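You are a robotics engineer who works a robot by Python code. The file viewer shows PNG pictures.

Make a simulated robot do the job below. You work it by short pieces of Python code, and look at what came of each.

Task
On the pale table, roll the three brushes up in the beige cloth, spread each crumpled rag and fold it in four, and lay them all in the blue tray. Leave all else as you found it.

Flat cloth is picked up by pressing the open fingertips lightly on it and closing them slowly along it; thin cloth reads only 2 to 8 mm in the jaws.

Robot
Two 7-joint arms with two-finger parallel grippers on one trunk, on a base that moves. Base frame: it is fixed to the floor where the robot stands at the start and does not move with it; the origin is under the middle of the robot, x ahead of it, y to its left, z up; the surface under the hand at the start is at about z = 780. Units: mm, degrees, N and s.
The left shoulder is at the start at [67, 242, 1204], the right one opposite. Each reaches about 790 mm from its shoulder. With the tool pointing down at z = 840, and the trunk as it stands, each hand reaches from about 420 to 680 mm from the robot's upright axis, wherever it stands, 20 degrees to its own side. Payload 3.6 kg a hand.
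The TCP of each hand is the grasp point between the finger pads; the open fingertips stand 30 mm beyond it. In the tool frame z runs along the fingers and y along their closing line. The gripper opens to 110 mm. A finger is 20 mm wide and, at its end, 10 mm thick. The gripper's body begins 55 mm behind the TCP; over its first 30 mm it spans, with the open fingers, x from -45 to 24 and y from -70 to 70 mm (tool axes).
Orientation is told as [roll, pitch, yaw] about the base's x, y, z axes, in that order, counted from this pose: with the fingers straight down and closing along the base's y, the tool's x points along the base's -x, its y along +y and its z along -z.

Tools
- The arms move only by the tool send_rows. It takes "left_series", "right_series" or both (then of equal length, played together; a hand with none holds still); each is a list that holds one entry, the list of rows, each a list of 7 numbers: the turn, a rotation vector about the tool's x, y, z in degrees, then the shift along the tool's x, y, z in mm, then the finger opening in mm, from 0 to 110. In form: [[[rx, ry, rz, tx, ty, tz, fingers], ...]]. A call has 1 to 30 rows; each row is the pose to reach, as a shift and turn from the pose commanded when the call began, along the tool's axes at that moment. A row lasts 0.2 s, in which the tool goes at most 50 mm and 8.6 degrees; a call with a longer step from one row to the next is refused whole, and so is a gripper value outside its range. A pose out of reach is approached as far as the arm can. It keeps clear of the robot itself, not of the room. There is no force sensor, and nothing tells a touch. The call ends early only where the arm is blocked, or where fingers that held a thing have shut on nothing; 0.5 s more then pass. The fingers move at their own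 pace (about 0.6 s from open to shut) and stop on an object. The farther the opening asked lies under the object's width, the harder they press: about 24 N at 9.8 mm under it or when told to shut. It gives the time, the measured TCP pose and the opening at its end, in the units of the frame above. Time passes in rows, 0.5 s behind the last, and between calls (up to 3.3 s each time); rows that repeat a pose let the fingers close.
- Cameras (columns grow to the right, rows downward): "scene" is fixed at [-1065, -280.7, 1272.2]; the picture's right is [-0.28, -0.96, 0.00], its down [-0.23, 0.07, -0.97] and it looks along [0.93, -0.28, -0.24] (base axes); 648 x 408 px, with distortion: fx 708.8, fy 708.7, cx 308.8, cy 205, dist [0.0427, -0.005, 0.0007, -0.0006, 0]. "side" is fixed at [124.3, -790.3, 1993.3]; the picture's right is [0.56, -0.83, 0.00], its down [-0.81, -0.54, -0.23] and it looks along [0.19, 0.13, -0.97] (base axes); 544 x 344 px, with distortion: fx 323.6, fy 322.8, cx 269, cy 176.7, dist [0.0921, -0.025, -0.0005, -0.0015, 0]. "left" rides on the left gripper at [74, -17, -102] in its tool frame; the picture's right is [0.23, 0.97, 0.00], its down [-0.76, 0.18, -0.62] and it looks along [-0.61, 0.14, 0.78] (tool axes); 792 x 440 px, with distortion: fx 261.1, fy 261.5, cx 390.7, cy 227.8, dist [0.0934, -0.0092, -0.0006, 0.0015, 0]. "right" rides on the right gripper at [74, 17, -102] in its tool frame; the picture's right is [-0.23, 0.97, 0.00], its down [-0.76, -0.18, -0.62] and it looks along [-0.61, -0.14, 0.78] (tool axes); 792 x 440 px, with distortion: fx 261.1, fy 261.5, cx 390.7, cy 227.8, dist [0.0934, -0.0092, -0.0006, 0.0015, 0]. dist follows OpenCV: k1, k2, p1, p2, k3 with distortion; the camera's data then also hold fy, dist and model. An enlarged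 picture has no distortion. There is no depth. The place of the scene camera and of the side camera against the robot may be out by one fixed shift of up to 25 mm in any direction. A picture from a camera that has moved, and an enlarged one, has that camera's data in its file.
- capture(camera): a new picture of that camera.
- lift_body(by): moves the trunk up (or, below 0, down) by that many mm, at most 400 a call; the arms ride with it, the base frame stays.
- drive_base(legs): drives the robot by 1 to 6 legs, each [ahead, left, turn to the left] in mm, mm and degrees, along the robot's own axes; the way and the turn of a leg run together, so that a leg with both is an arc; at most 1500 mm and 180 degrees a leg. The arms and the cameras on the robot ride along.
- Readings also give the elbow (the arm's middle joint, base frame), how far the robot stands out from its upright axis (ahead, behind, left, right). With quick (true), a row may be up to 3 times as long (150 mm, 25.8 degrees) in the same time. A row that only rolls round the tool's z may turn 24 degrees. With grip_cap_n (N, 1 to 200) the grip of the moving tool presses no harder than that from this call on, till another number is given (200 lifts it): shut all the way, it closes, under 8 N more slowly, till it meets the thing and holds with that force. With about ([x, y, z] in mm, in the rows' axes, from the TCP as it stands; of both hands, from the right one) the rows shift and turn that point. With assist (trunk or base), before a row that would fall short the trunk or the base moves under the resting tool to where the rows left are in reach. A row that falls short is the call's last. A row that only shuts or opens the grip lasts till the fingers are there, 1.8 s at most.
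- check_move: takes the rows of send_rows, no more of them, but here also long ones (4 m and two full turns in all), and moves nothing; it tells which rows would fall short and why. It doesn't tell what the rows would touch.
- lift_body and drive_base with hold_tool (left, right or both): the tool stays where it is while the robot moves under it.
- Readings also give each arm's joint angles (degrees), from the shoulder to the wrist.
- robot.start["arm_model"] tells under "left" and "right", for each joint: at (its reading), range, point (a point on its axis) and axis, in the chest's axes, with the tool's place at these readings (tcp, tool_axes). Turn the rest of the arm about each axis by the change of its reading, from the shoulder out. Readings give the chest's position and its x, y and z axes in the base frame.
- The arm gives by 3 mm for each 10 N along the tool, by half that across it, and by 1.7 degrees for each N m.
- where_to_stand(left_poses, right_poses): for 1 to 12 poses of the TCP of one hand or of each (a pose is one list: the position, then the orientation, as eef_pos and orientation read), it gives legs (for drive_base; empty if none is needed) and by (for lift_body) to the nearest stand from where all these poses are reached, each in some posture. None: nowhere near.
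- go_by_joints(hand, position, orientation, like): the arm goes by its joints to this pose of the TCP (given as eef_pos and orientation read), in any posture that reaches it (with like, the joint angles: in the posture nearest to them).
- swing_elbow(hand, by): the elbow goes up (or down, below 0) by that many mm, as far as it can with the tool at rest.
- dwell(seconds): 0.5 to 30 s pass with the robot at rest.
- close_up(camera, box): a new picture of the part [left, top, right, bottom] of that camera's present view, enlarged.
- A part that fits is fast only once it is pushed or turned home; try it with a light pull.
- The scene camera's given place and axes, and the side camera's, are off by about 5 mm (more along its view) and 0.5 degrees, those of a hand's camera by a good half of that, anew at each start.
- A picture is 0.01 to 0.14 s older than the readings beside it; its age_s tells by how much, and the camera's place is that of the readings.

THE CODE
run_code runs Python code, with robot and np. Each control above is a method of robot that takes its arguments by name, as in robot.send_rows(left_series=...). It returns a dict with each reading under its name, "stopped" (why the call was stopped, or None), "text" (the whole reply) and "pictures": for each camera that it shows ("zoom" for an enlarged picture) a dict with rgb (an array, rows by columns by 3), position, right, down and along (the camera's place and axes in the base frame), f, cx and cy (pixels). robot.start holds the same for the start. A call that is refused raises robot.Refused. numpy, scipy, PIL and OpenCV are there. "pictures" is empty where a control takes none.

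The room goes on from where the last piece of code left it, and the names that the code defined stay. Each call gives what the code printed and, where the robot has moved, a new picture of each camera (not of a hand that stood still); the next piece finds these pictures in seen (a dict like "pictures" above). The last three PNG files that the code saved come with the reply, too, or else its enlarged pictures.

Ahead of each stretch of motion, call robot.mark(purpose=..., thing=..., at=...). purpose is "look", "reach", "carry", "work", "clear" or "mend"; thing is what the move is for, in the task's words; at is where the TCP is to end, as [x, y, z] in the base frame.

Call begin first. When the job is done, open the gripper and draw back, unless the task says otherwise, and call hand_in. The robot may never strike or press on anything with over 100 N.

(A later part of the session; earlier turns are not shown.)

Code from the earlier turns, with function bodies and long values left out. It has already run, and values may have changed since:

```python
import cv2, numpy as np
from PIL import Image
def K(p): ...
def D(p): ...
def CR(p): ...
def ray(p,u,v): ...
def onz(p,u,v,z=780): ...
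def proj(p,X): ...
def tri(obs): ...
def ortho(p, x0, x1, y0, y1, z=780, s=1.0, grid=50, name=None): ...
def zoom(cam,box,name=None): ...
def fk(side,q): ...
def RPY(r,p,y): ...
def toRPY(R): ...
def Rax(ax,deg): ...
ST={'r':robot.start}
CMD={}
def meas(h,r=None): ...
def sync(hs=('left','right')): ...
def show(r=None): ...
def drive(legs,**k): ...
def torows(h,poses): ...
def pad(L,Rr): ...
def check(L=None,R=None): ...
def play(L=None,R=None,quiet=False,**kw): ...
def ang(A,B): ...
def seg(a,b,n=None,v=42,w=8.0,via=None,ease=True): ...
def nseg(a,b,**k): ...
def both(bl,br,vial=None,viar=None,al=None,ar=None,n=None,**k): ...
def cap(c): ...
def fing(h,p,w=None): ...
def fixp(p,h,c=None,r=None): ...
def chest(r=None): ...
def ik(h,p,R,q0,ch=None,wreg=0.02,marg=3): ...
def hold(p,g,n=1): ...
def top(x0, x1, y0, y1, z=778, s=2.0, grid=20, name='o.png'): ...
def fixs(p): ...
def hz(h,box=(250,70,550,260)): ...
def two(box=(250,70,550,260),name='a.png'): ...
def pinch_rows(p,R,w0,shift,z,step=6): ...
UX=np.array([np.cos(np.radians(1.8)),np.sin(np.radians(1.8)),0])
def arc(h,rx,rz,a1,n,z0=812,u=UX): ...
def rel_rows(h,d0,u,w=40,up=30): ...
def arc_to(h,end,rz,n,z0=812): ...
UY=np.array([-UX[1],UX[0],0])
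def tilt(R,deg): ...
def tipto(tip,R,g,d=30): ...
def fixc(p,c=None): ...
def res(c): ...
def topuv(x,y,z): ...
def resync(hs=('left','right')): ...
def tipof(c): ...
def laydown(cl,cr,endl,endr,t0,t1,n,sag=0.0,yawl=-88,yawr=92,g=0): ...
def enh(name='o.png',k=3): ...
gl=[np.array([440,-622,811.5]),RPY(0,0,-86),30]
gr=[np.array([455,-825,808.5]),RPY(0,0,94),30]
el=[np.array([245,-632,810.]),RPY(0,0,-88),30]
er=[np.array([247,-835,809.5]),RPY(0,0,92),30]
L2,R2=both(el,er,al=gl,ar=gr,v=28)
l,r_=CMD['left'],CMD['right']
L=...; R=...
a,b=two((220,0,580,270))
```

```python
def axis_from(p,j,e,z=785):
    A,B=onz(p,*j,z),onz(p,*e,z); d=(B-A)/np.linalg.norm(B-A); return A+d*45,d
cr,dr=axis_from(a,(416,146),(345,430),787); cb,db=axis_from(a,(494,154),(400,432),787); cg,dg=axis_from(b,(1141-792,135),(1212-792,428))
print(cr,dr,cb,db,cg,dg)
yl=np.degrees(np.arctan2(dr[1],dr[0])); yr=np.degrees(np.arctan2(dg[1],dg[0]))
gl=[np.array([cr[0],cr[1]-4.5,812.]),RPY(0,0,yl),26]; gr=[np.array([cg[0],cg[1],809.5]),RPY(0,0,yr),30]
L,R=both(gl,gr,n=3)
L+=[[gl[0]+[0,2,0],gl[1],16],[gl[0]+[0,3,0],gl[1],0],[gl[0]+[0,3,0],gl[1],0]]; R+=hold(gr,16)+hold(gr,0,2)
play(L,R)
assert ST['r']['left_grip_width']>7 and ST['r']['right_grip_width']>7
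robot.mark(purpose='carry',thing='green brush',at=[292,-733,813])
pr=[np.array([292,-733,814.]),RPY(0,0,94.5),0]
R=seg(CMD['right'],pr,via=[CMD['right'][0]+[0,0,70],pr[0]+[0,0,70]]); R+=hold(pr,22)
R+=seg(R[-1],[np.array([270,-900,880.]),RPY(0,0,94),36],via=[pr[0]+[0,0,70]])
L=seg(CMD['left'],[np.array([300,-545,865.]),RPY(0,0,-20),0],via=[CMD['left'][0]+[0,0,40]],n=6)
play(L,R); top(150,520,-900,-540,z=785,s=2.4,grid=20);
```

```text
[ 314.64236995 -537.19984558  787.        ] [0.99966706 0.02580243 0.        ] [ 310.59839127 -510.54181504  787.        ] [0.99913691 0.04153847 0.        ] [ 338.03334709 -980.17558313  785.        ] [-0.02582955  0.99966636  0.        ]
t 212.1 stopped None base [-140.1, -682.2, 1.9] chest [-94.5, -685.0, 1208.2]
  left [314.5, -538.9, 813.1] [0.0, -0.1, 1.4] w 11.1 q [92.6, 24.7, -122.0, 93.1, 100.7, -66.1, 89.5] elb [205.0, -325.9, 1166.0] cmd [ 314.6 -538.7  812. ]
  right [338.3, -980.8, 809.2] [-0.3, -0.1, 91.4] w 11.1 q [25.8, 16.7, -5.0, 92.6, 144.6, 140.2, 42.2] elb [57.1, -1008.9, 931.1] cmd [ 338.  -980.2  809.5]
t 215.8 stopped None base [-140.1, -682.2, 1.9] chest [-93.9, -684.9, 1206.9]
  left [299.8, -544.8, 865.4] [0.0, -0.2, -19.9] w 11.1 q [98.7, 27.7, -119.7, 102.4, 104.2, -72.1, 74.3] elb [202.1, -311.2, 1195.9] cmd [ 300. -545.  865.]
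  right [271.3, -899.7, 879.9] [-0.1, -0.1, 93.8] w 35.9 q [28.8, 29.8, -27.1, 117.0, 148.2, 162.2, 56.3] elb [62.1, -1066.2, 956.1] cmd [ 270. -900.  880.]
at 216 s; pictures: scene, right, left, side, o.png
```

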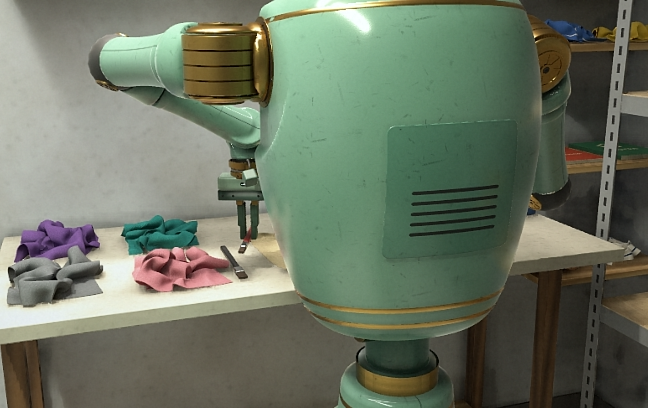

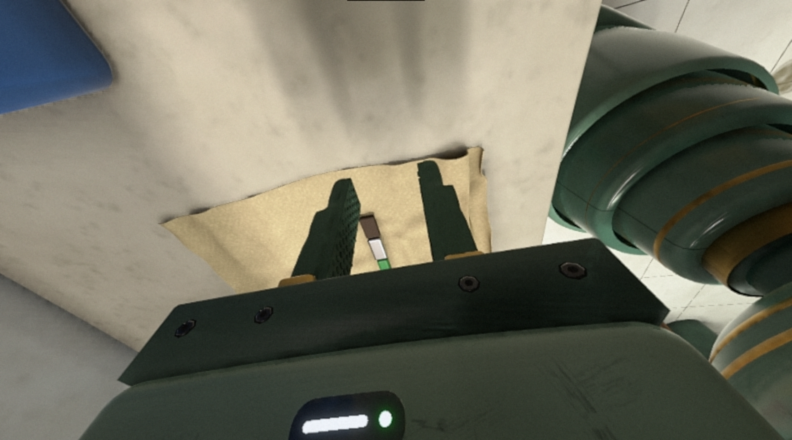

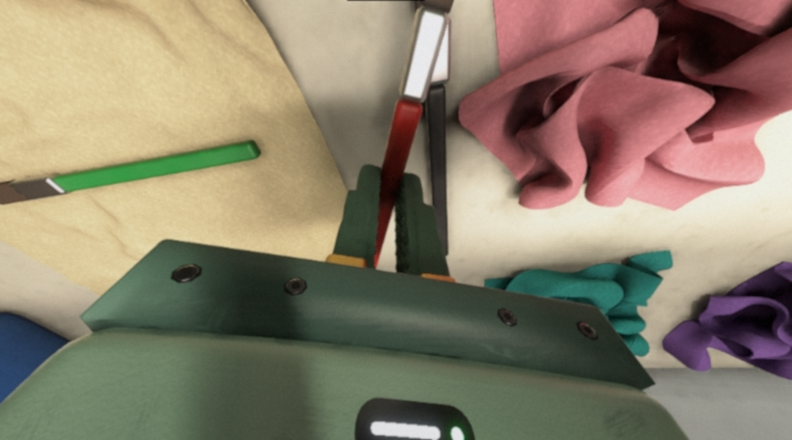

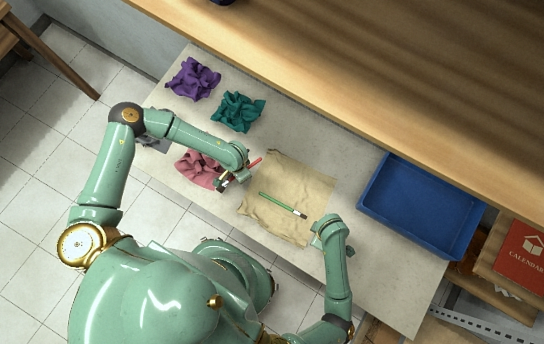

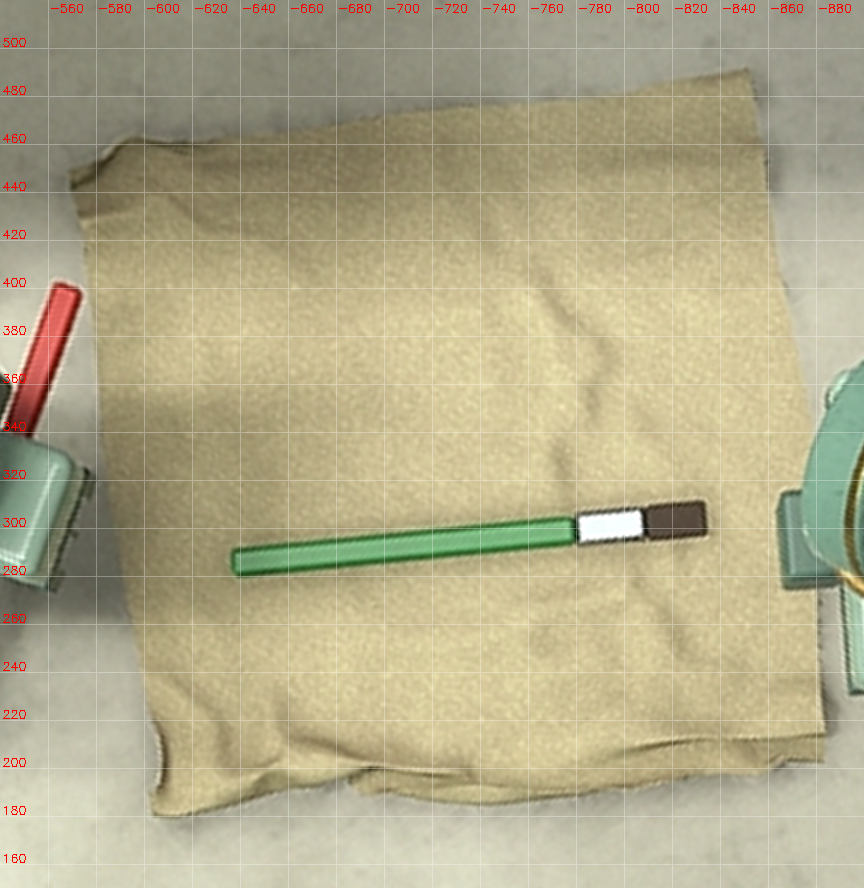

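```python
lf=fixp(seen['left'],'left'); A,B=onz(lf,257,148,790),onz(lf,55,184,790); print(A,B)
robot.mark(purpose='carry',thing='red brush',at=[280,-735,825])
pl=[np.array([280,-736,830.]),RPY(0,0,-84.7),0]
L=seg(CMD['left'],pl,via=[pl[0]+[0,10,50]])
play(L); z=hz('left',(240,0,560,270)); Image.fromarray(z['rgb']).save('a.png')
```

```text
[ 288.32220045 -632.6856309   790.        ] [ 301.82179825 -777.58951088  790.        ]
t 218.8 stopped None base [-140.1, -682.2, 1.9] chest [-94.0, -685.1, 1206.9]
  left [281.0, -735.3, 830.2] [0.2, 0.3, -84.9] w 11.1 q [86.1, -2.8, -111.2, 78.8, 104.9, -80.6, 21.6] elb [221.0, -476.0, 1132.9] cmd [ 280. -736.  830.]
  right [271.4, -900.5, 879.8] [0.0, 0.0, 93.7] w 35.9 q [28.9, 29.9, -27.2, 116.8, 148.2, 162.3, 56.2] elb [63.2, -1066.1, 956.1] cmd [ 270. -900.  880.]
at 219 s; pictures: scene, left, side, a.png
```

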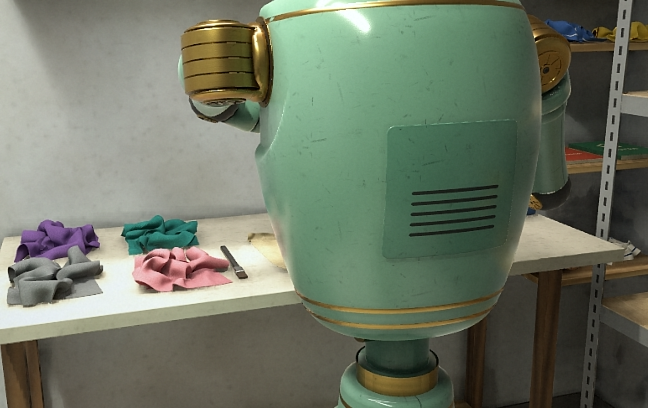

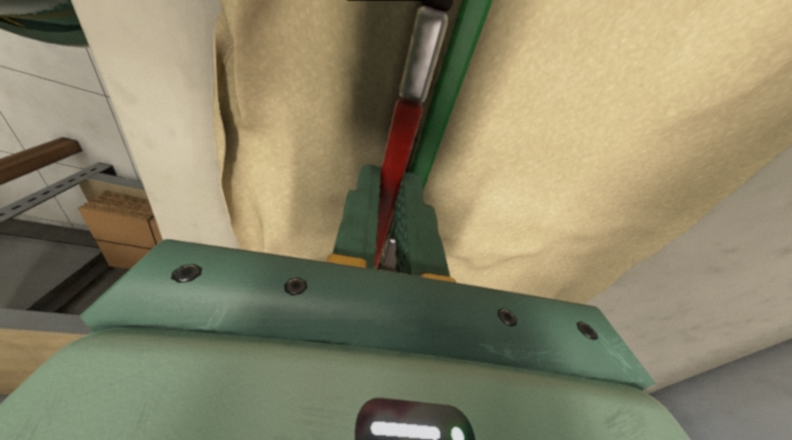

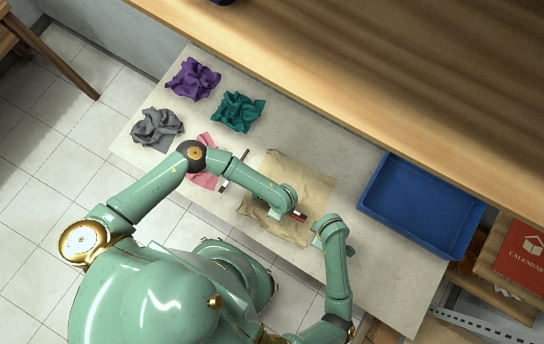

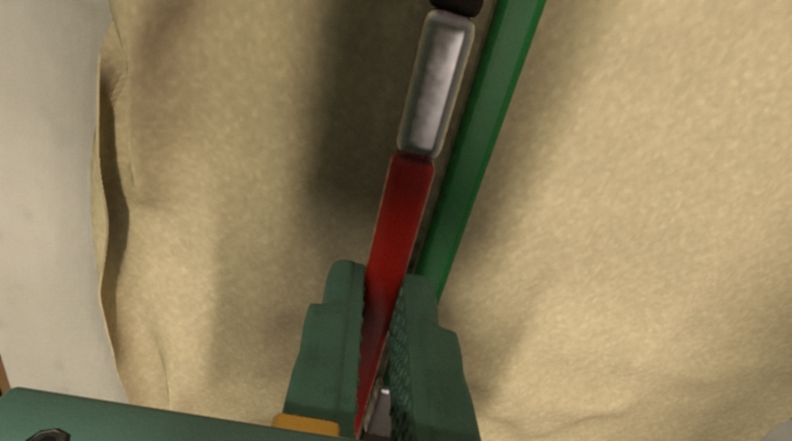

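```python
A,B=onz(z,520,5,791),onz(z,440,250,791); d=(B-A)/np.linalg.norm(B-A); gc=A+d*((-736-A[1])/d[1]); print(A,B,gc)
xr=gc[0]-15.5
a=[np.array([xr-0.7,-736,824.5]),RPY(0,0,-84.7),0]
L=[a]+hold(a,20); a=L[-1]
play(L,quiet=True); print(ST['r']['left_eef_pos'])
robot.mark(purpose='reach',thing='black brush',at=[311,-510,813])
g=[np.array([311,-510.5,813.5]),RPY(0,0,2.4),24]
L=seg(a,g,via=[a[0]+[0,0,90],g[0]+[0,-5,110]])+hold(g,24)+hold(g,0,2)
play(L); top(150,520,-900,-540,z=785,s=2.4,grid=20);
```

```text
[ 291.59647407 -653.08629233  791.        ] [ 297.64671251 -716.88667673  791.        ] [ 299.45924333 -736.          791.        ]
[283.9, -735.3, 824.7]
t 223.0 stopped None base [-140.1, -682.2, 1.9] chest [-94.2, -684.9, 1207.7]
  left [312.0, -509.6, 814.3] [0.3, -0.1, 2.3] w 11.1 q [93.8, 29.0, -123.4, 95.4, 99.9, -65.3, 88.1] elb [195.9, -304.1, 1170.8] cmd [ 311.  -510.5  813.5]
  right [271.4, -900.4, 879.9] [0.0, 0.0, 93.7] w 35.9 q [28.7, 29.8, -27.1, 116.7, 148.2, 162.1, 56.2] elb [62.1, -1065.2, 955.8] cmd [ 270. -900.  880.]
at 223 s; pictures: scene, left, side, o.png
```

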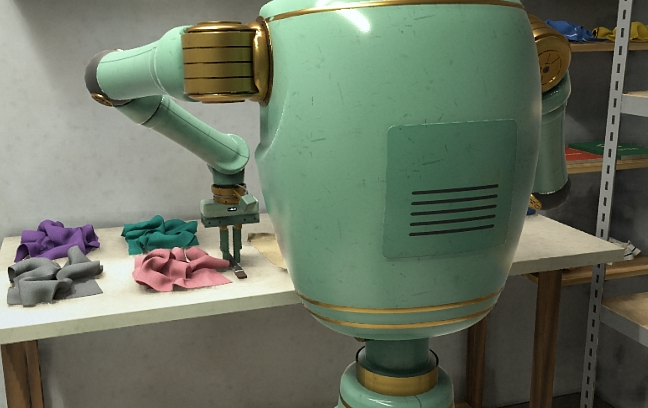

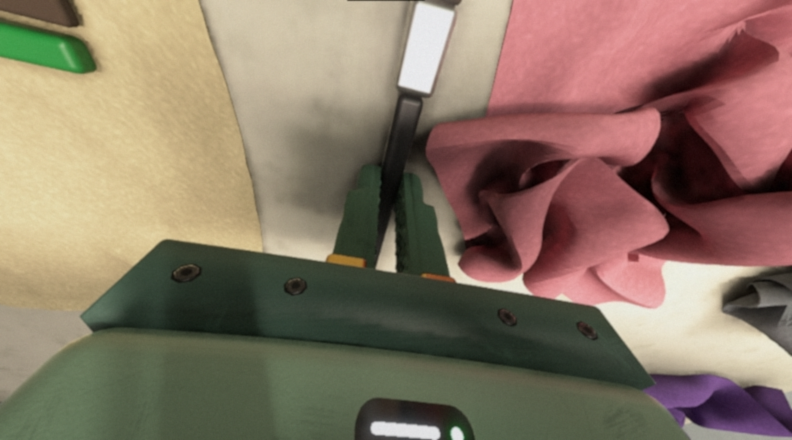

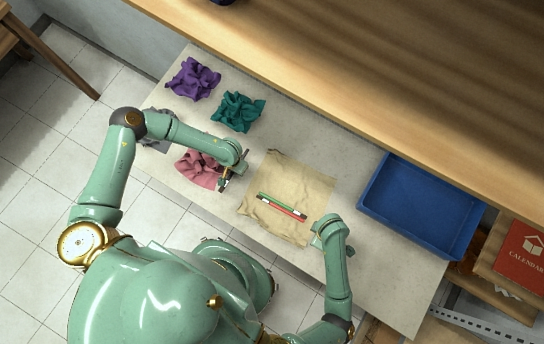

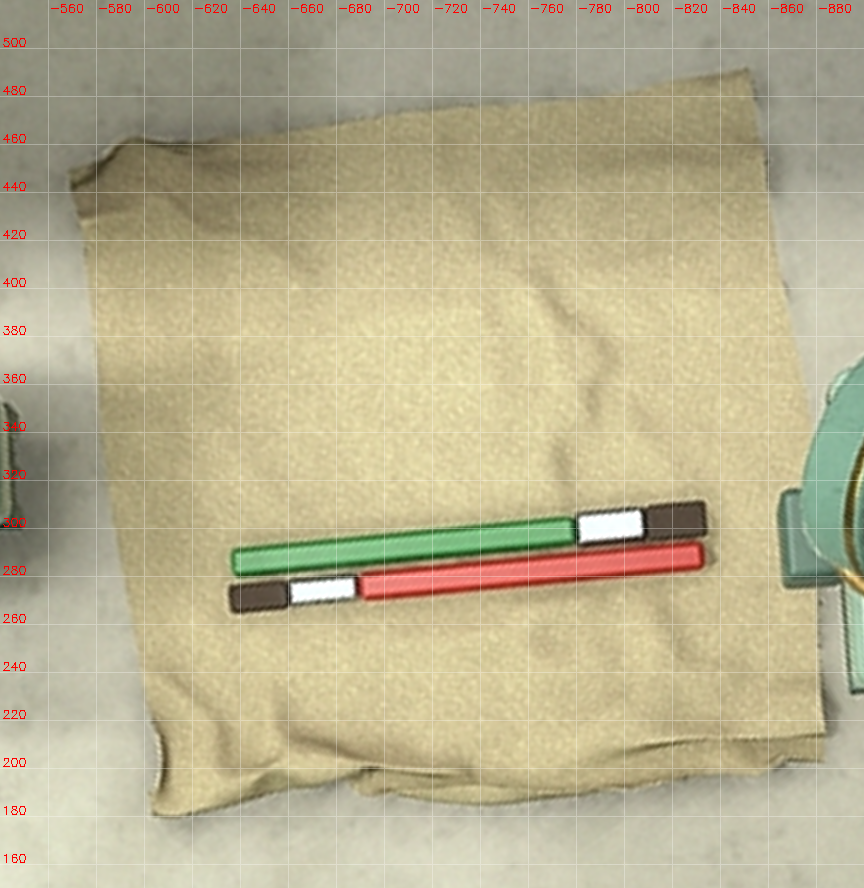

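```python
robot.mark(purpose='carry',thing='black brush',at=[291,-736,826])
g=CMD['left']; pl=[np.array([290.7,-736,826.]),RPY(0,0,-84.9),0]
L=seg(g,pl,via=[g[0]+[0,-5,90],pl[0]+[0,0,70]])+hold(pl,0)+hold(pl,16)+hold(pl,24)
play(L); 
robot.mark(purpose='reach',thing='beige cloth',at=[199,-625,810])
gl=[np.array([199,-625,845.]),RPY(0,0,-85),40]; gr=[np.array([216,-850,840.]),RPY(0,0,95),34]
L,R=both(gl,gr,vial=[pl[0]+[0,0,60]],v=36)
play(L,R); a,b=two((250,60,550,260)); top(150,520,-900,-540,z=790,s=2.4,grid=20);
```

```text
t 226.5 stopped None base [-140.1, -682.2, 1.9] chest [-94.3, -685.1, 1207.8]
  left [291.4, -735.2, 826.3] [0.1, 0.1, -84.7] w 24.0 q [85.1, -3.3, -110.8, 75.5, 105.2, -80.4, 18.9] elb [218.9, -478.1, 1128.9] cmd [ 290.7 -736.   826. ]
  right [271.4, -900.5, 879.9] [0.0, 0.0, 93.7] w 35.9 q [28.7, 29.8, -27.1, 116.7, 148.2, 162.1, 56.2] elb [62.1, -1065.2, 955.8] cmd [ 270. -900.  880.]
t 228.3 stopped None base [-140.1, -682.2, 1.9] chest [-94.2, -685.1, 1207.6]
  left [199.3, -625.0, 845.7] [-0.1, 0.1, -84.8] w 38.3 q [92.2, 17.2, -118.1, 114.1, 93.9, -77.5, 37.4] elb [217.9, -366.0, 1163.1] cmd [ 199. -625.  845.]
  right [217.2, -850.2, 839.7] [-0.2, 0.0, 94.8] w 32.9 q [18.9, 23.4, -31.8, 122.3, 139.9, 158.3, 62.0] elb [18.9, -1033.0, 923.0] cmd [ 216. -850.  840.]
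at 228 s; pictures: scene, right, left, side, a.png, o.png
```

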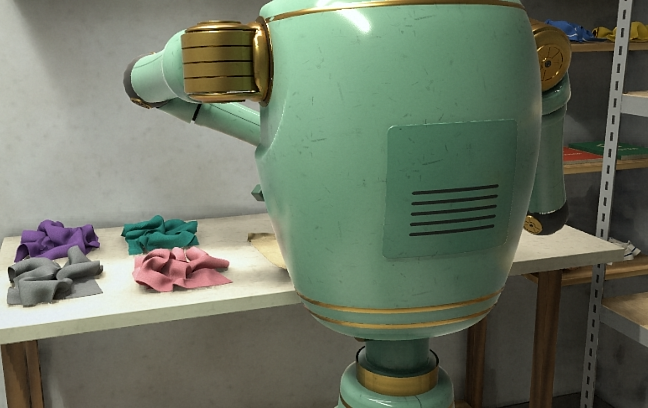

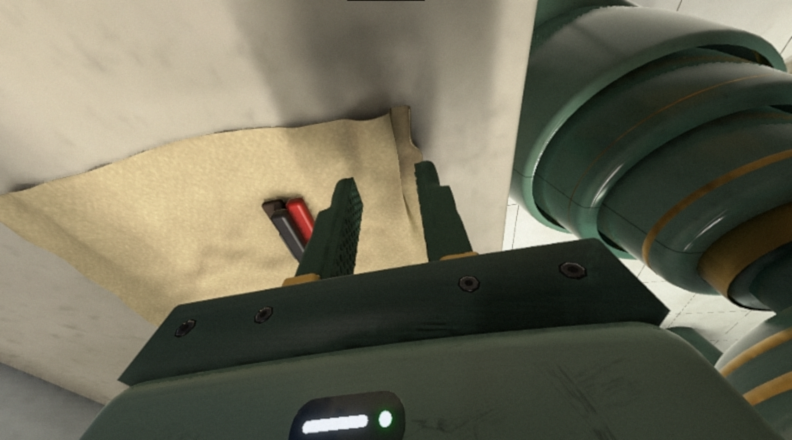

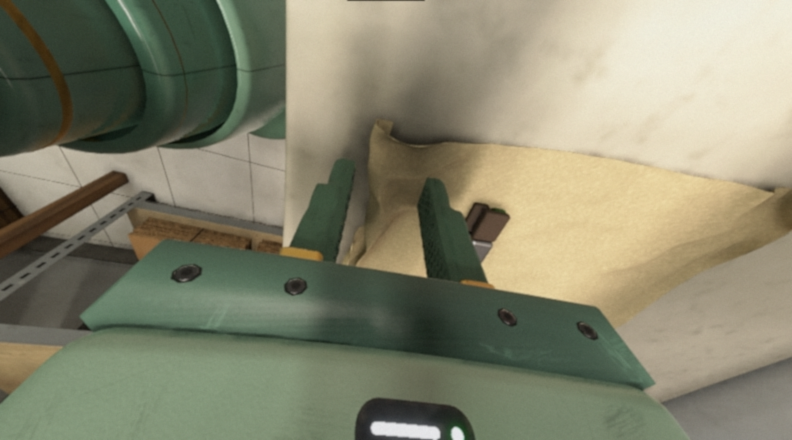

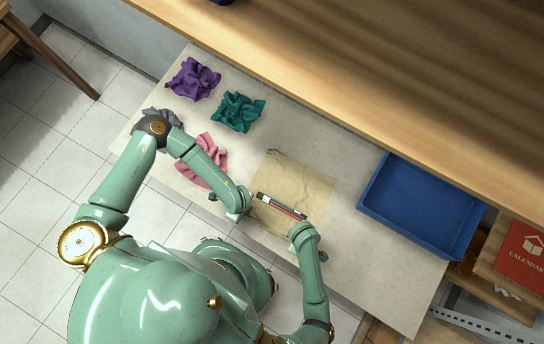

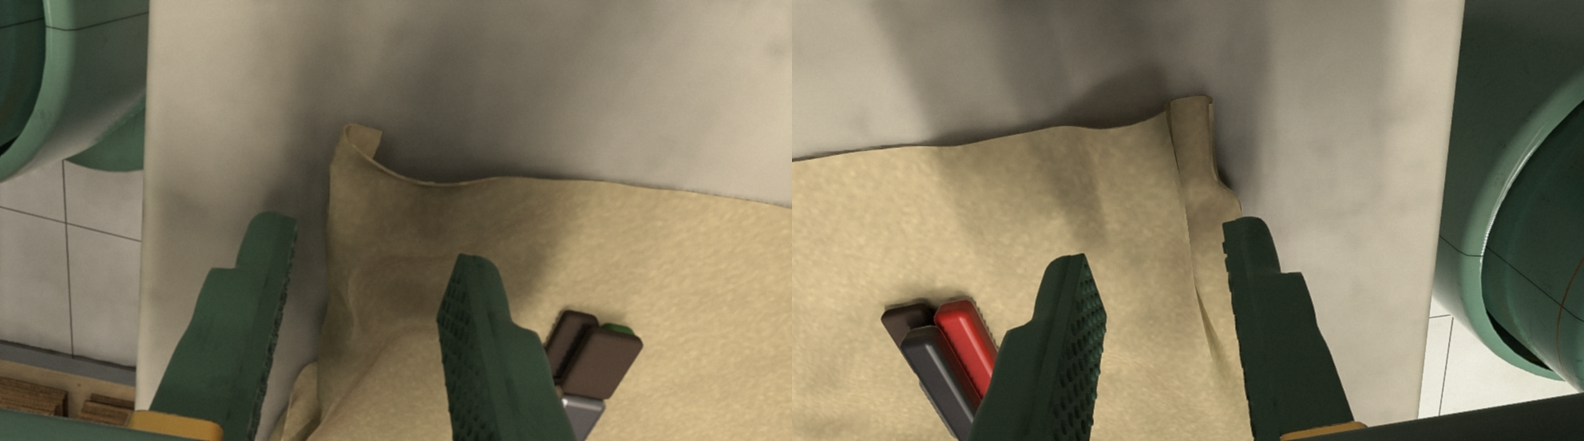

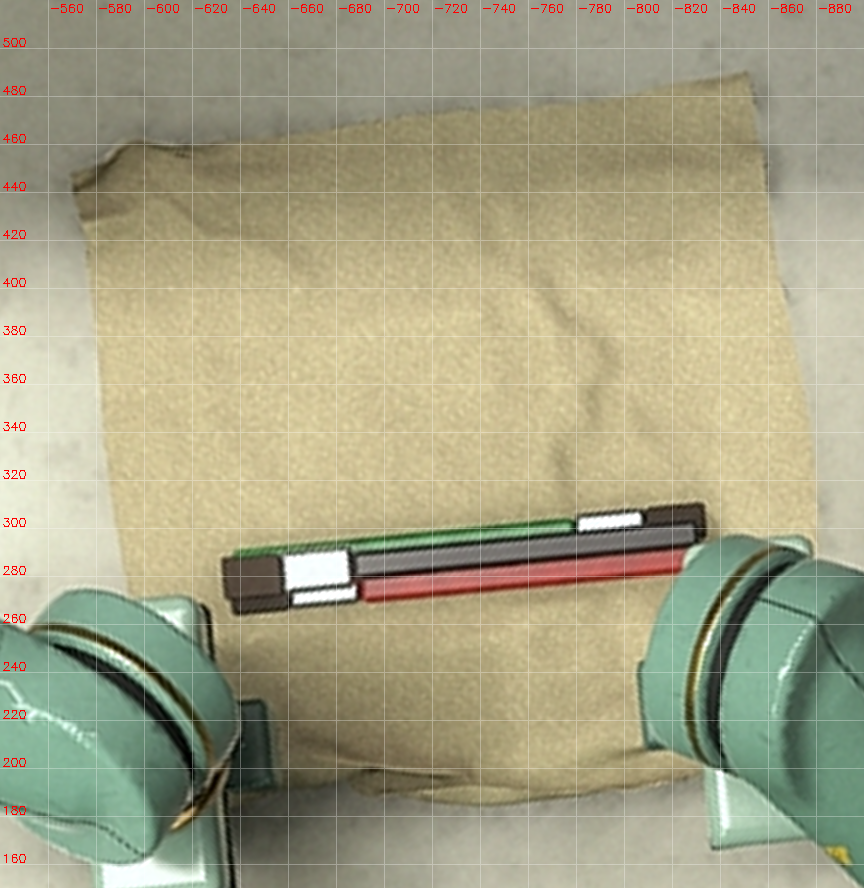

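```python
print(onz(a,328,240,795),onz(b,1240-792,210,783),onz(b,1195-792,280,790))
def descend_pinch(gl,gr,shl,shr,zl=810,zr=808,press=2.5):
    L=R=None; S={}
    for h,g,z in(('left',gl,zl),('right',gr,zr)):
        if g is None: continue
        g[0]=np.array([g[0][0],g[0][1],z],float)
        S[h]=seg(CMD[h],[g[0]+[0,0,7],g[1],g[2]],n=2)+[g,g]
    play(S.get('left'),S.get('right'),quiet=True); S2={}
    for h,g,sh in(('left',gl,shl),('right',gr,shr)):
        if g is None: continue
        zc=ST['r'][h+'_eef_pos'][2]; print(h,'touch',zc,'cmd',g[0][2])
        zp=zc-press if zc-g[0][2]>0.7 else g[0][2]-3
        S2[h]=pinch_rows(g[0],g[1],g[2],sh,zp)
    return play(S2.get('left'),S2.get('right'))
robot.mark(purpose='work',thing='beige cloth',at=[228,-850,809])
U5=np.array([np.cos(np.radians(5)),np.sin(np.radians(5)),0])
descend_pinch([np.array([201,-625,0.]),RPY(0,0,-85),38],[np.array([218,-850,0.]),RPY(0,0,95),34],U5*11,U5*11); two();
```

```text
[ 189.28057061 -629.55963008  795.        ] [ 195.37681577 -852.22328704  783.        ] [ 210.19832264 -835.78306152  790.        ]
left touch 812.5 cmd 810.0
right touch 811.7 cmd 808.0
t 231.1 stopped None base [-140.1, -682.2, 1.9] chest [-95.0, -685.1, 1207.0]
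  left [211.4, -624.5, 812.2] [0.0, 0.4, -84.8] w 6.2 q [87.9, 16.2, -118.9, 107.8, 90.9, -75.5, 33.3] elb [216.1, -371.0, 1138.9] cmd [ 212. -624.  810.]
  right [229.6, -849.4, 811.5] [-0.4, -0.1, 94.8] w 8.1 q [15.9, 18.6, -28.1, 116.3, 141.0, 149.2, 62.0] elb [5.2, -1010.1, 911.1] cmd [ 229.  -849.   809.2]
at 231 s; pictures: scene, right, left, side, a.png
```

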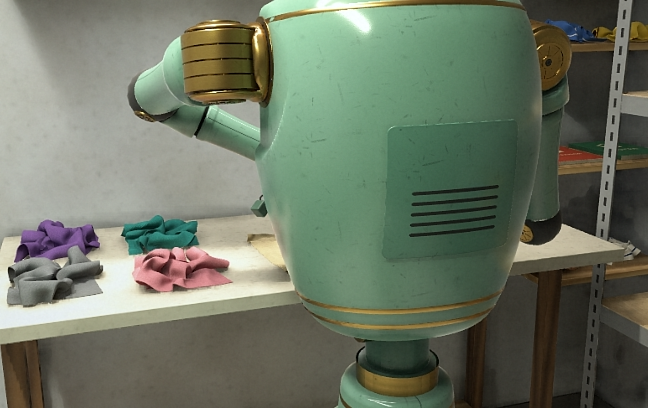

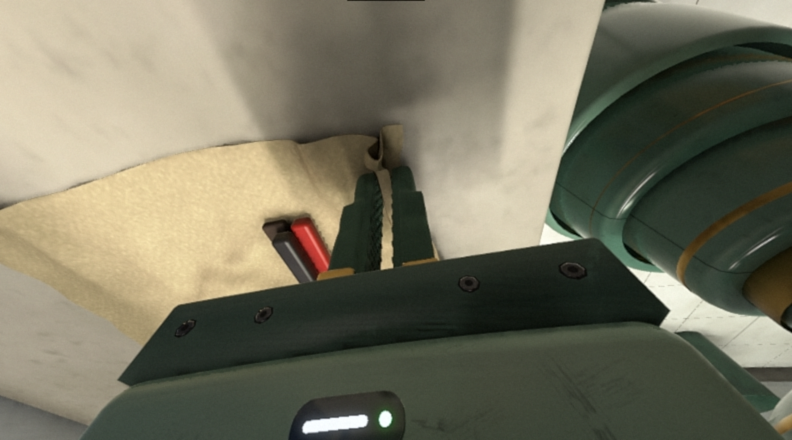

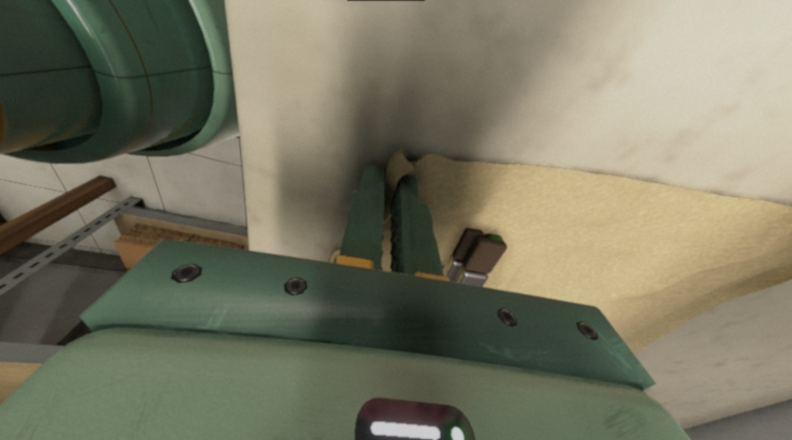

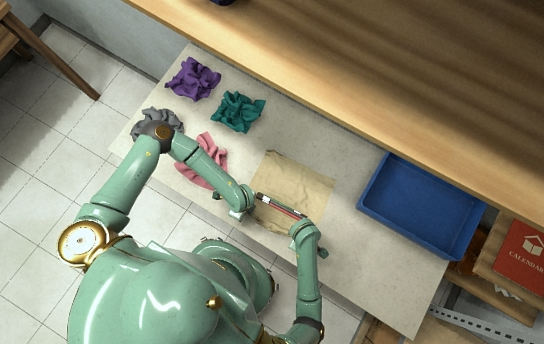

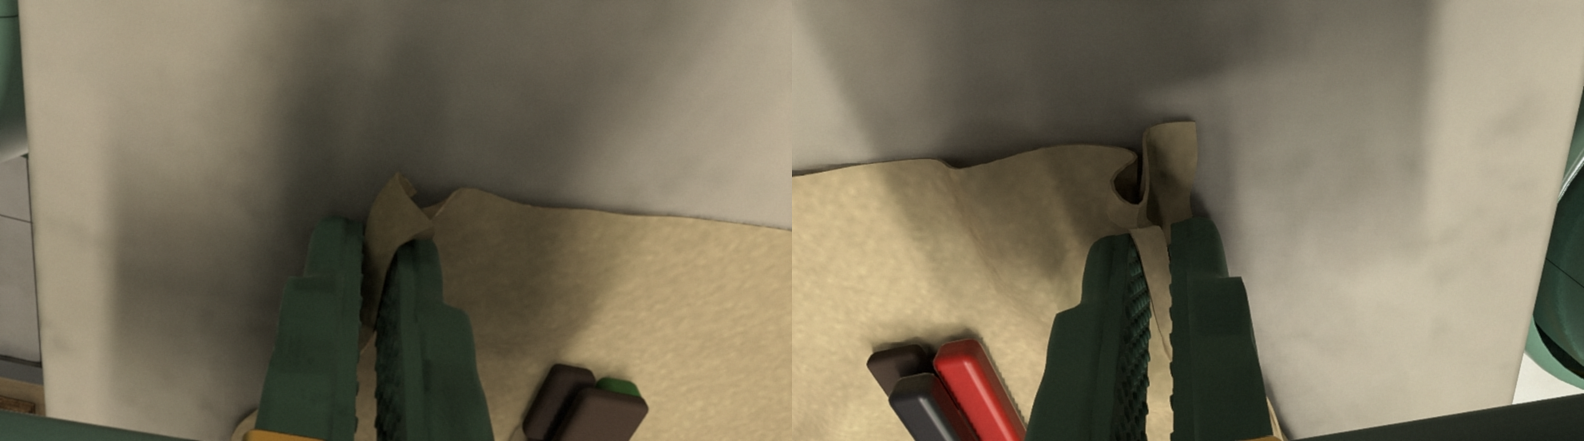

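```python
print(CMD)
print(UX,UY,U5)
top(150,560,-930,-520,z=790,s=2,grid=50)
```

```text
{'left': [array([ 211.95814168, -624.04128683,  810.        ]), array([[-0.08715574,  0.9961947 ,  0.        ],
       [ 0.9961947 ,  0.08715574,  0.        ],
       [ 0.        ,  0.        , -1.        ]]), 0.0], 'right': [array([ 228.95814168, -849.04128683,  809.2       ]), array([[ 0.08715574, -0.9961947 ,  0.        ],
       [-0.9961947 , -0.08715574,  0.        ],
       [ 0.        ,  0.        , -1.        ]]), 0.0]}
[0.99950656 0.03141076 0.        ] [-0.03141076  0.99950656  0.        ] [0.9961947  0.08715574 0.        ]
at 231 s; pictures: o.png
```

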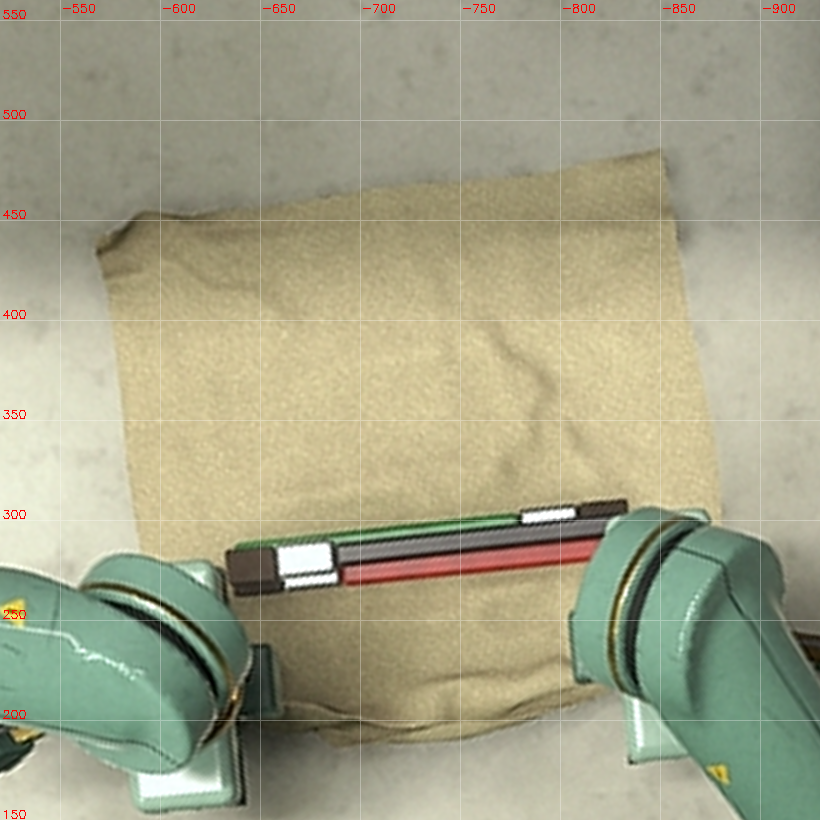

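```python
a=cap('left'); b=cap('right'); s=cap('scene')
Image.fromarray(np.vstack([a['rgb'],b['rgb']])).save('a.png')
Image.fromarray(s['rgb']).resize((1296,816)).save('b.png')
show()
```

```text
t 231.1 stopped None base [-140.1, -682.2, 1.9] chest [-95.0, -685.1, 1207.0]
  left [211.4, -624.5, 812.2] [0.0, 0.4, -84.8] w 6.2 q [87.9, 16.2, -118.9, 107.8, 90.9, -75.5, 33.3] elb [216.1, -371.0, 1138.9] cmd [ 212. -624.  810.]
  right [229.6, -849.4, 811.5] [-0.4, -0.1, 94.8] w 8.1 q [15.9, 18.6, -28.1, 116.3, 141.0, 149.2, 62.0] elb [5.2, -1010.1, 911.1] cmd [ 229.  -849.   809.2]
at 231 s; pictures: a.png, b.png
```

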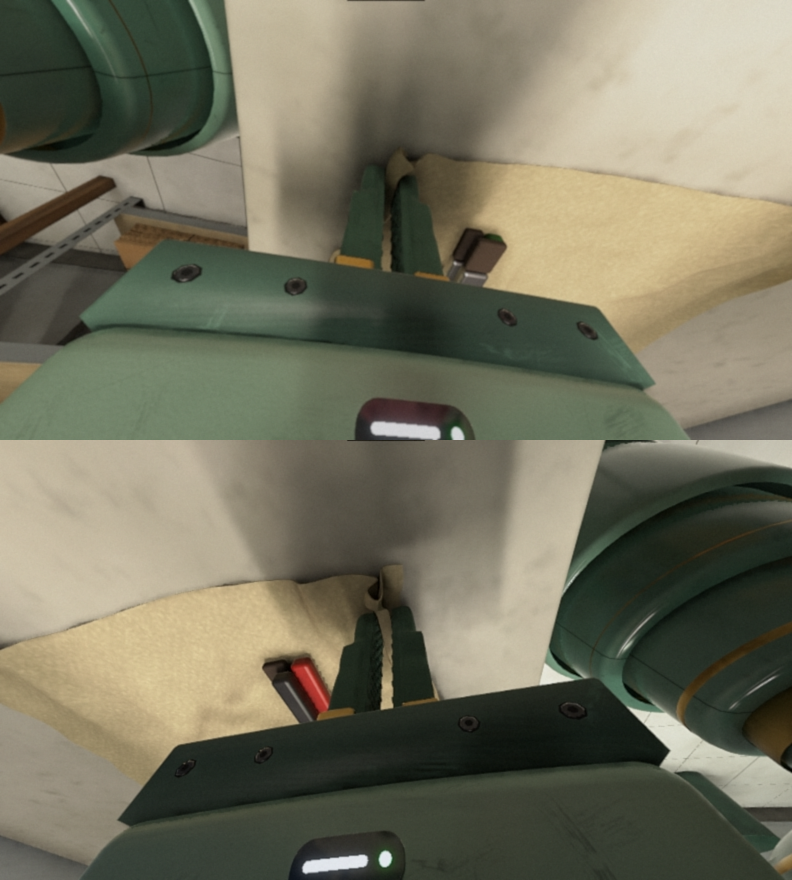

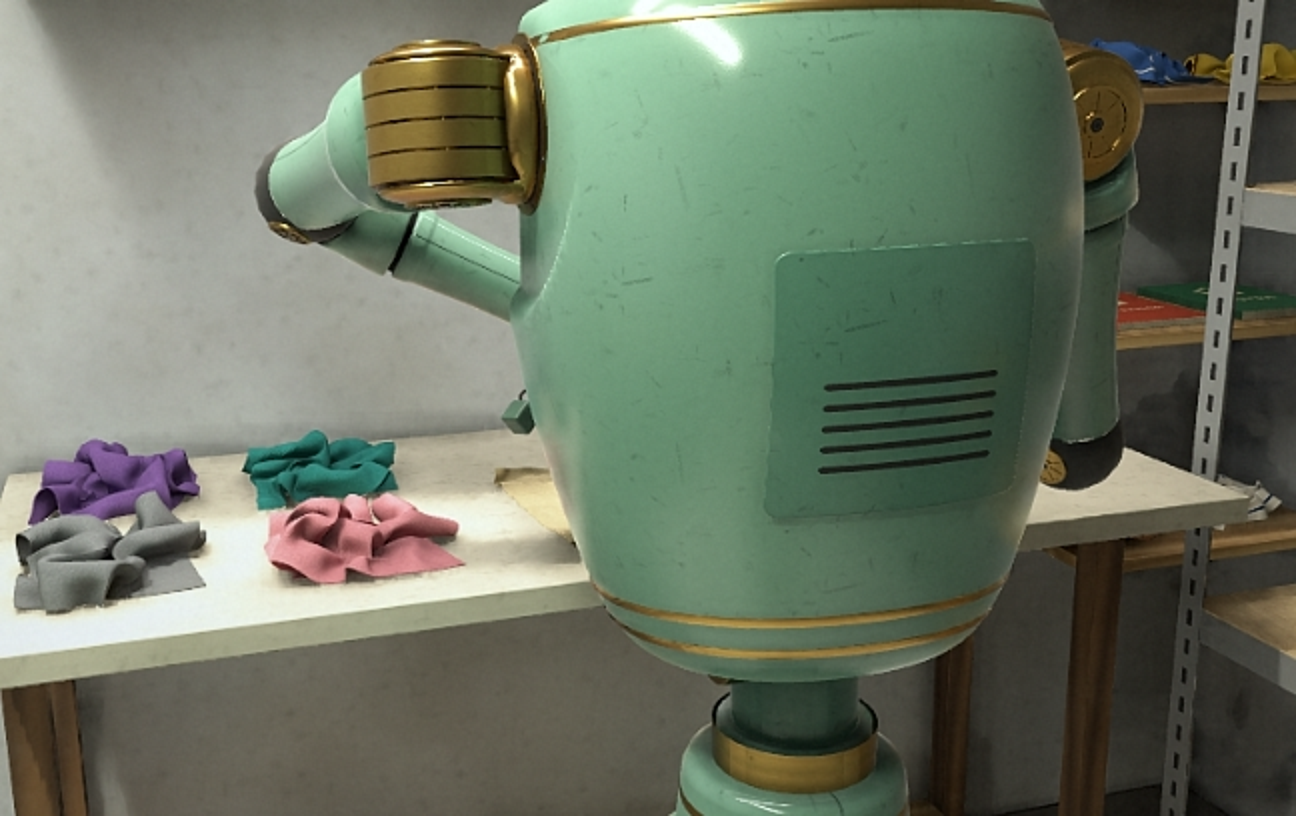

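```python
robot.mark(purpose='work',thing='beige cloth',at=[302,-616,833])
def flap(h):
    p=CMD[h][0].copy(); p[2]=812; R=CMD[h][1]
    pts=[(3,12),(11,27),(25,39),(43,45),(61,44),(76,37),(86,28),(90,22)]
    return [[p+U5*a+np.array([0,0,b]),R,0] for a,b in pts]
L,R=flap('left'),flap('right')
play(L,R)
a,b=two((280,90,540,280))
```

```text
t 233.2 stopped None base [-140.1, -682.2, 1.9] chest [-94.0, -684.9, 1207.5]
  left [302.5, -615.6, 834.6] [0.2, 0.2, -84.8] w 2.4 q [89.7, 16.5, -113.7, 92.3, 101.9, -76.6, 14.6] elb [218.2, -369.9, 1151.9] cmd [ 301.6 -616.2  834. ]
  right [319.5, -841.8, 834.0] [-0.1, 0.1, 94.9] w 7.8 q [31.3, 13.8, -27.5, 99.1, 143.4, 148.9, 57.5] elb [82.1, -983.0, 934.9] cmd [ 318.6 -841.2  834. ]
at 233 s; pictures: scene, right, left, side, a.png
```

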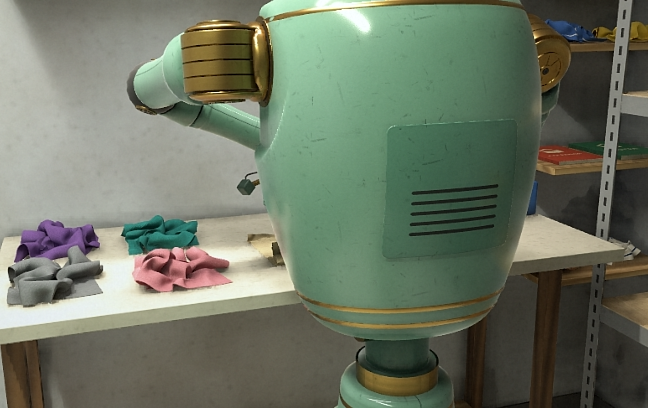

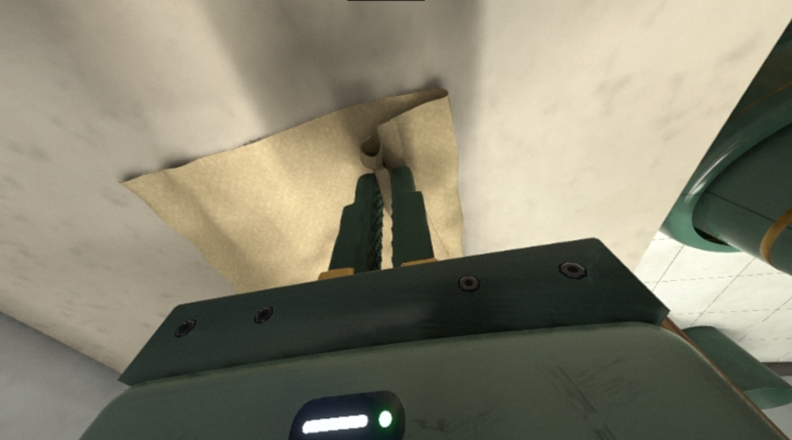

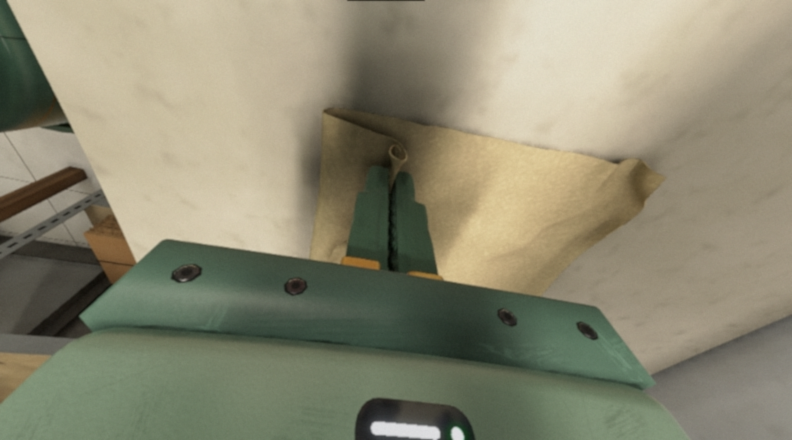

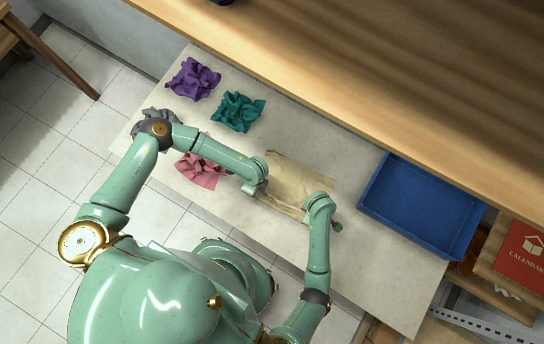

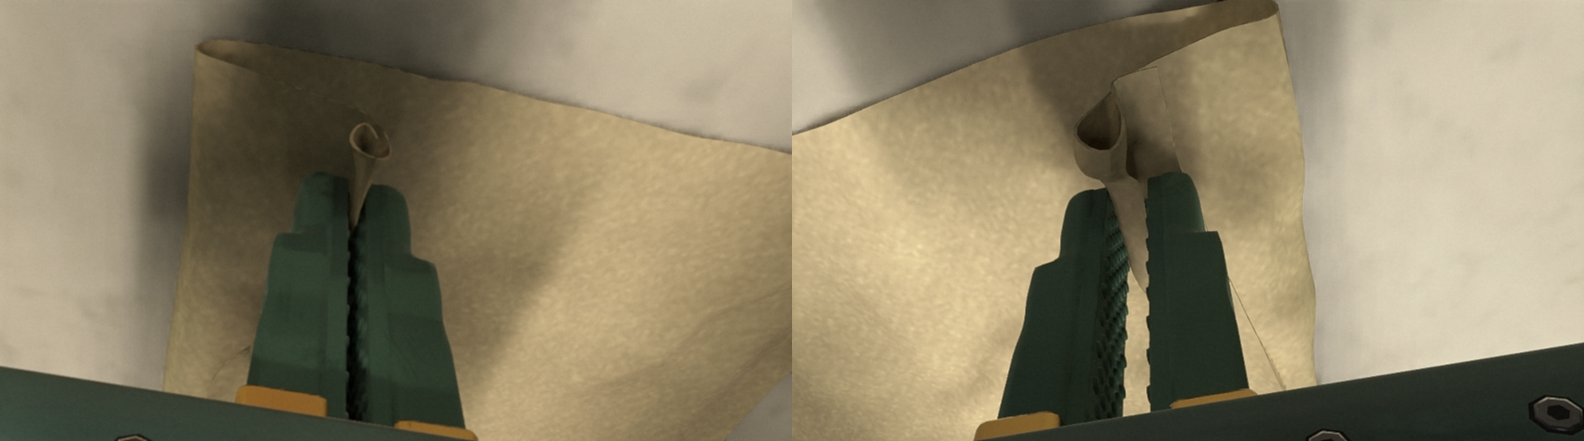

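```python
a,b=ST['zl'],ST['zr']
print('left fold',onz(a,198,45,782),onz(a,195,200,790),onz(a,165,385,795))
print('right fold',onz(b,1277-792,8,782),onz(b,1305-792,200,790),onz(b,1315-792,385,795))
top(150,560,-930,-520,z=790,s=2,grid=50)
```

```text
left fold [ 259.8335477  -594.54577173  782.        ] [ 266.56758838 -630.04130837  790.        ] [ 268.78332686 -694.38938012  795.        ]
right fold [ 282.66110433 -878.75046069  782.        ] [ 277.21000959 -833.53667352  790.        ] [ 273.97048336 -769.92823568  795.        ]
at 233 s; pictures: o.png
```

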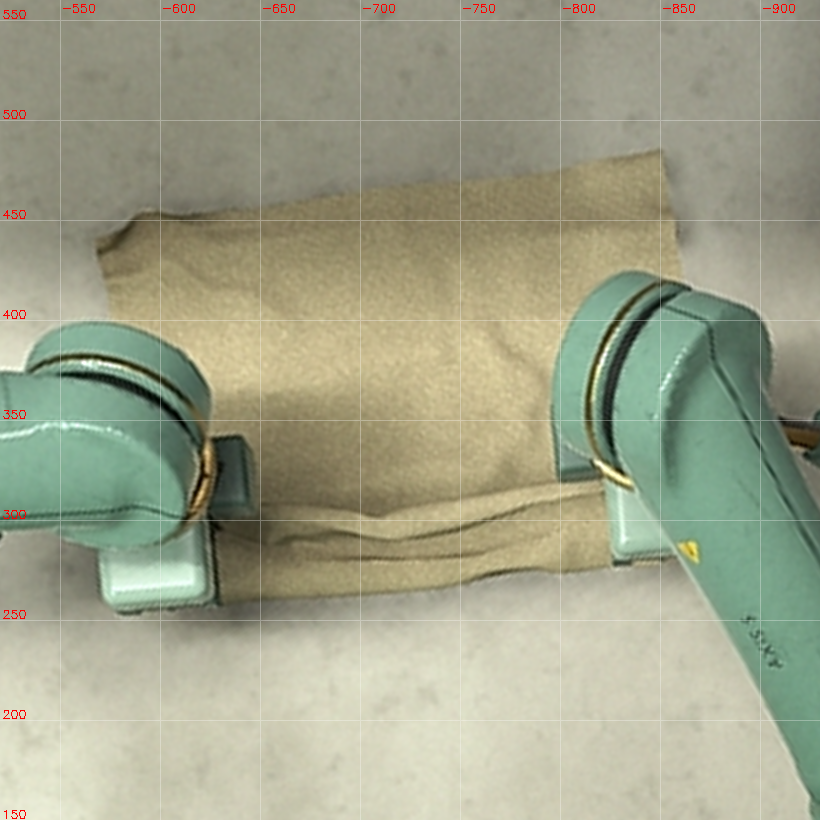

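```python
robot.mark(purpose='reach',thing='beige cloth',at=[438,-606,826])
L=rel_rows('left',[5,0,-8],U5); R=rel_rows('right',[5,0,-8],U5)
gl=[np.array([437,-606,828.]),RPY(0,0,-85),36]; gr=[np.array([464,-824,828.]),RPY(0,0,98),36]
L2,R2=both(gl,gr,vial=[[400,-608,865]],viar=[[420,-830,865]],al=L[-1],ar=R[-1])
play(L+L2,R+R2)
a,b=two((250,70,550,280))
```

```text
t 235.3 stopped None base [-140.2, -682.2, 1.9] chest [-94.4, -684.8, 1206.8]
  left [437.5, -604.9, 829.6] [-0.1, 0.2, -84.9] w 36.7 q [83.3, 3.1, -104.3, 45.8, 113.7, -82.5, -18.6] elb [220.0, -444.2, 1121.1] cmd [ 437. -606.  828.]
  right [465.0, -824.8, 828.5] [0.1, -0.1, 97.8] w 37.3 q [55.5, -6.0, -7.3, 47.6, 141.7, 118.1, 53.7] elb [180.9, -880.9, 1019.0] cmd [ 464. -824.  828.]
at 235 s; pictures: scene, right, left, side, a.png
```

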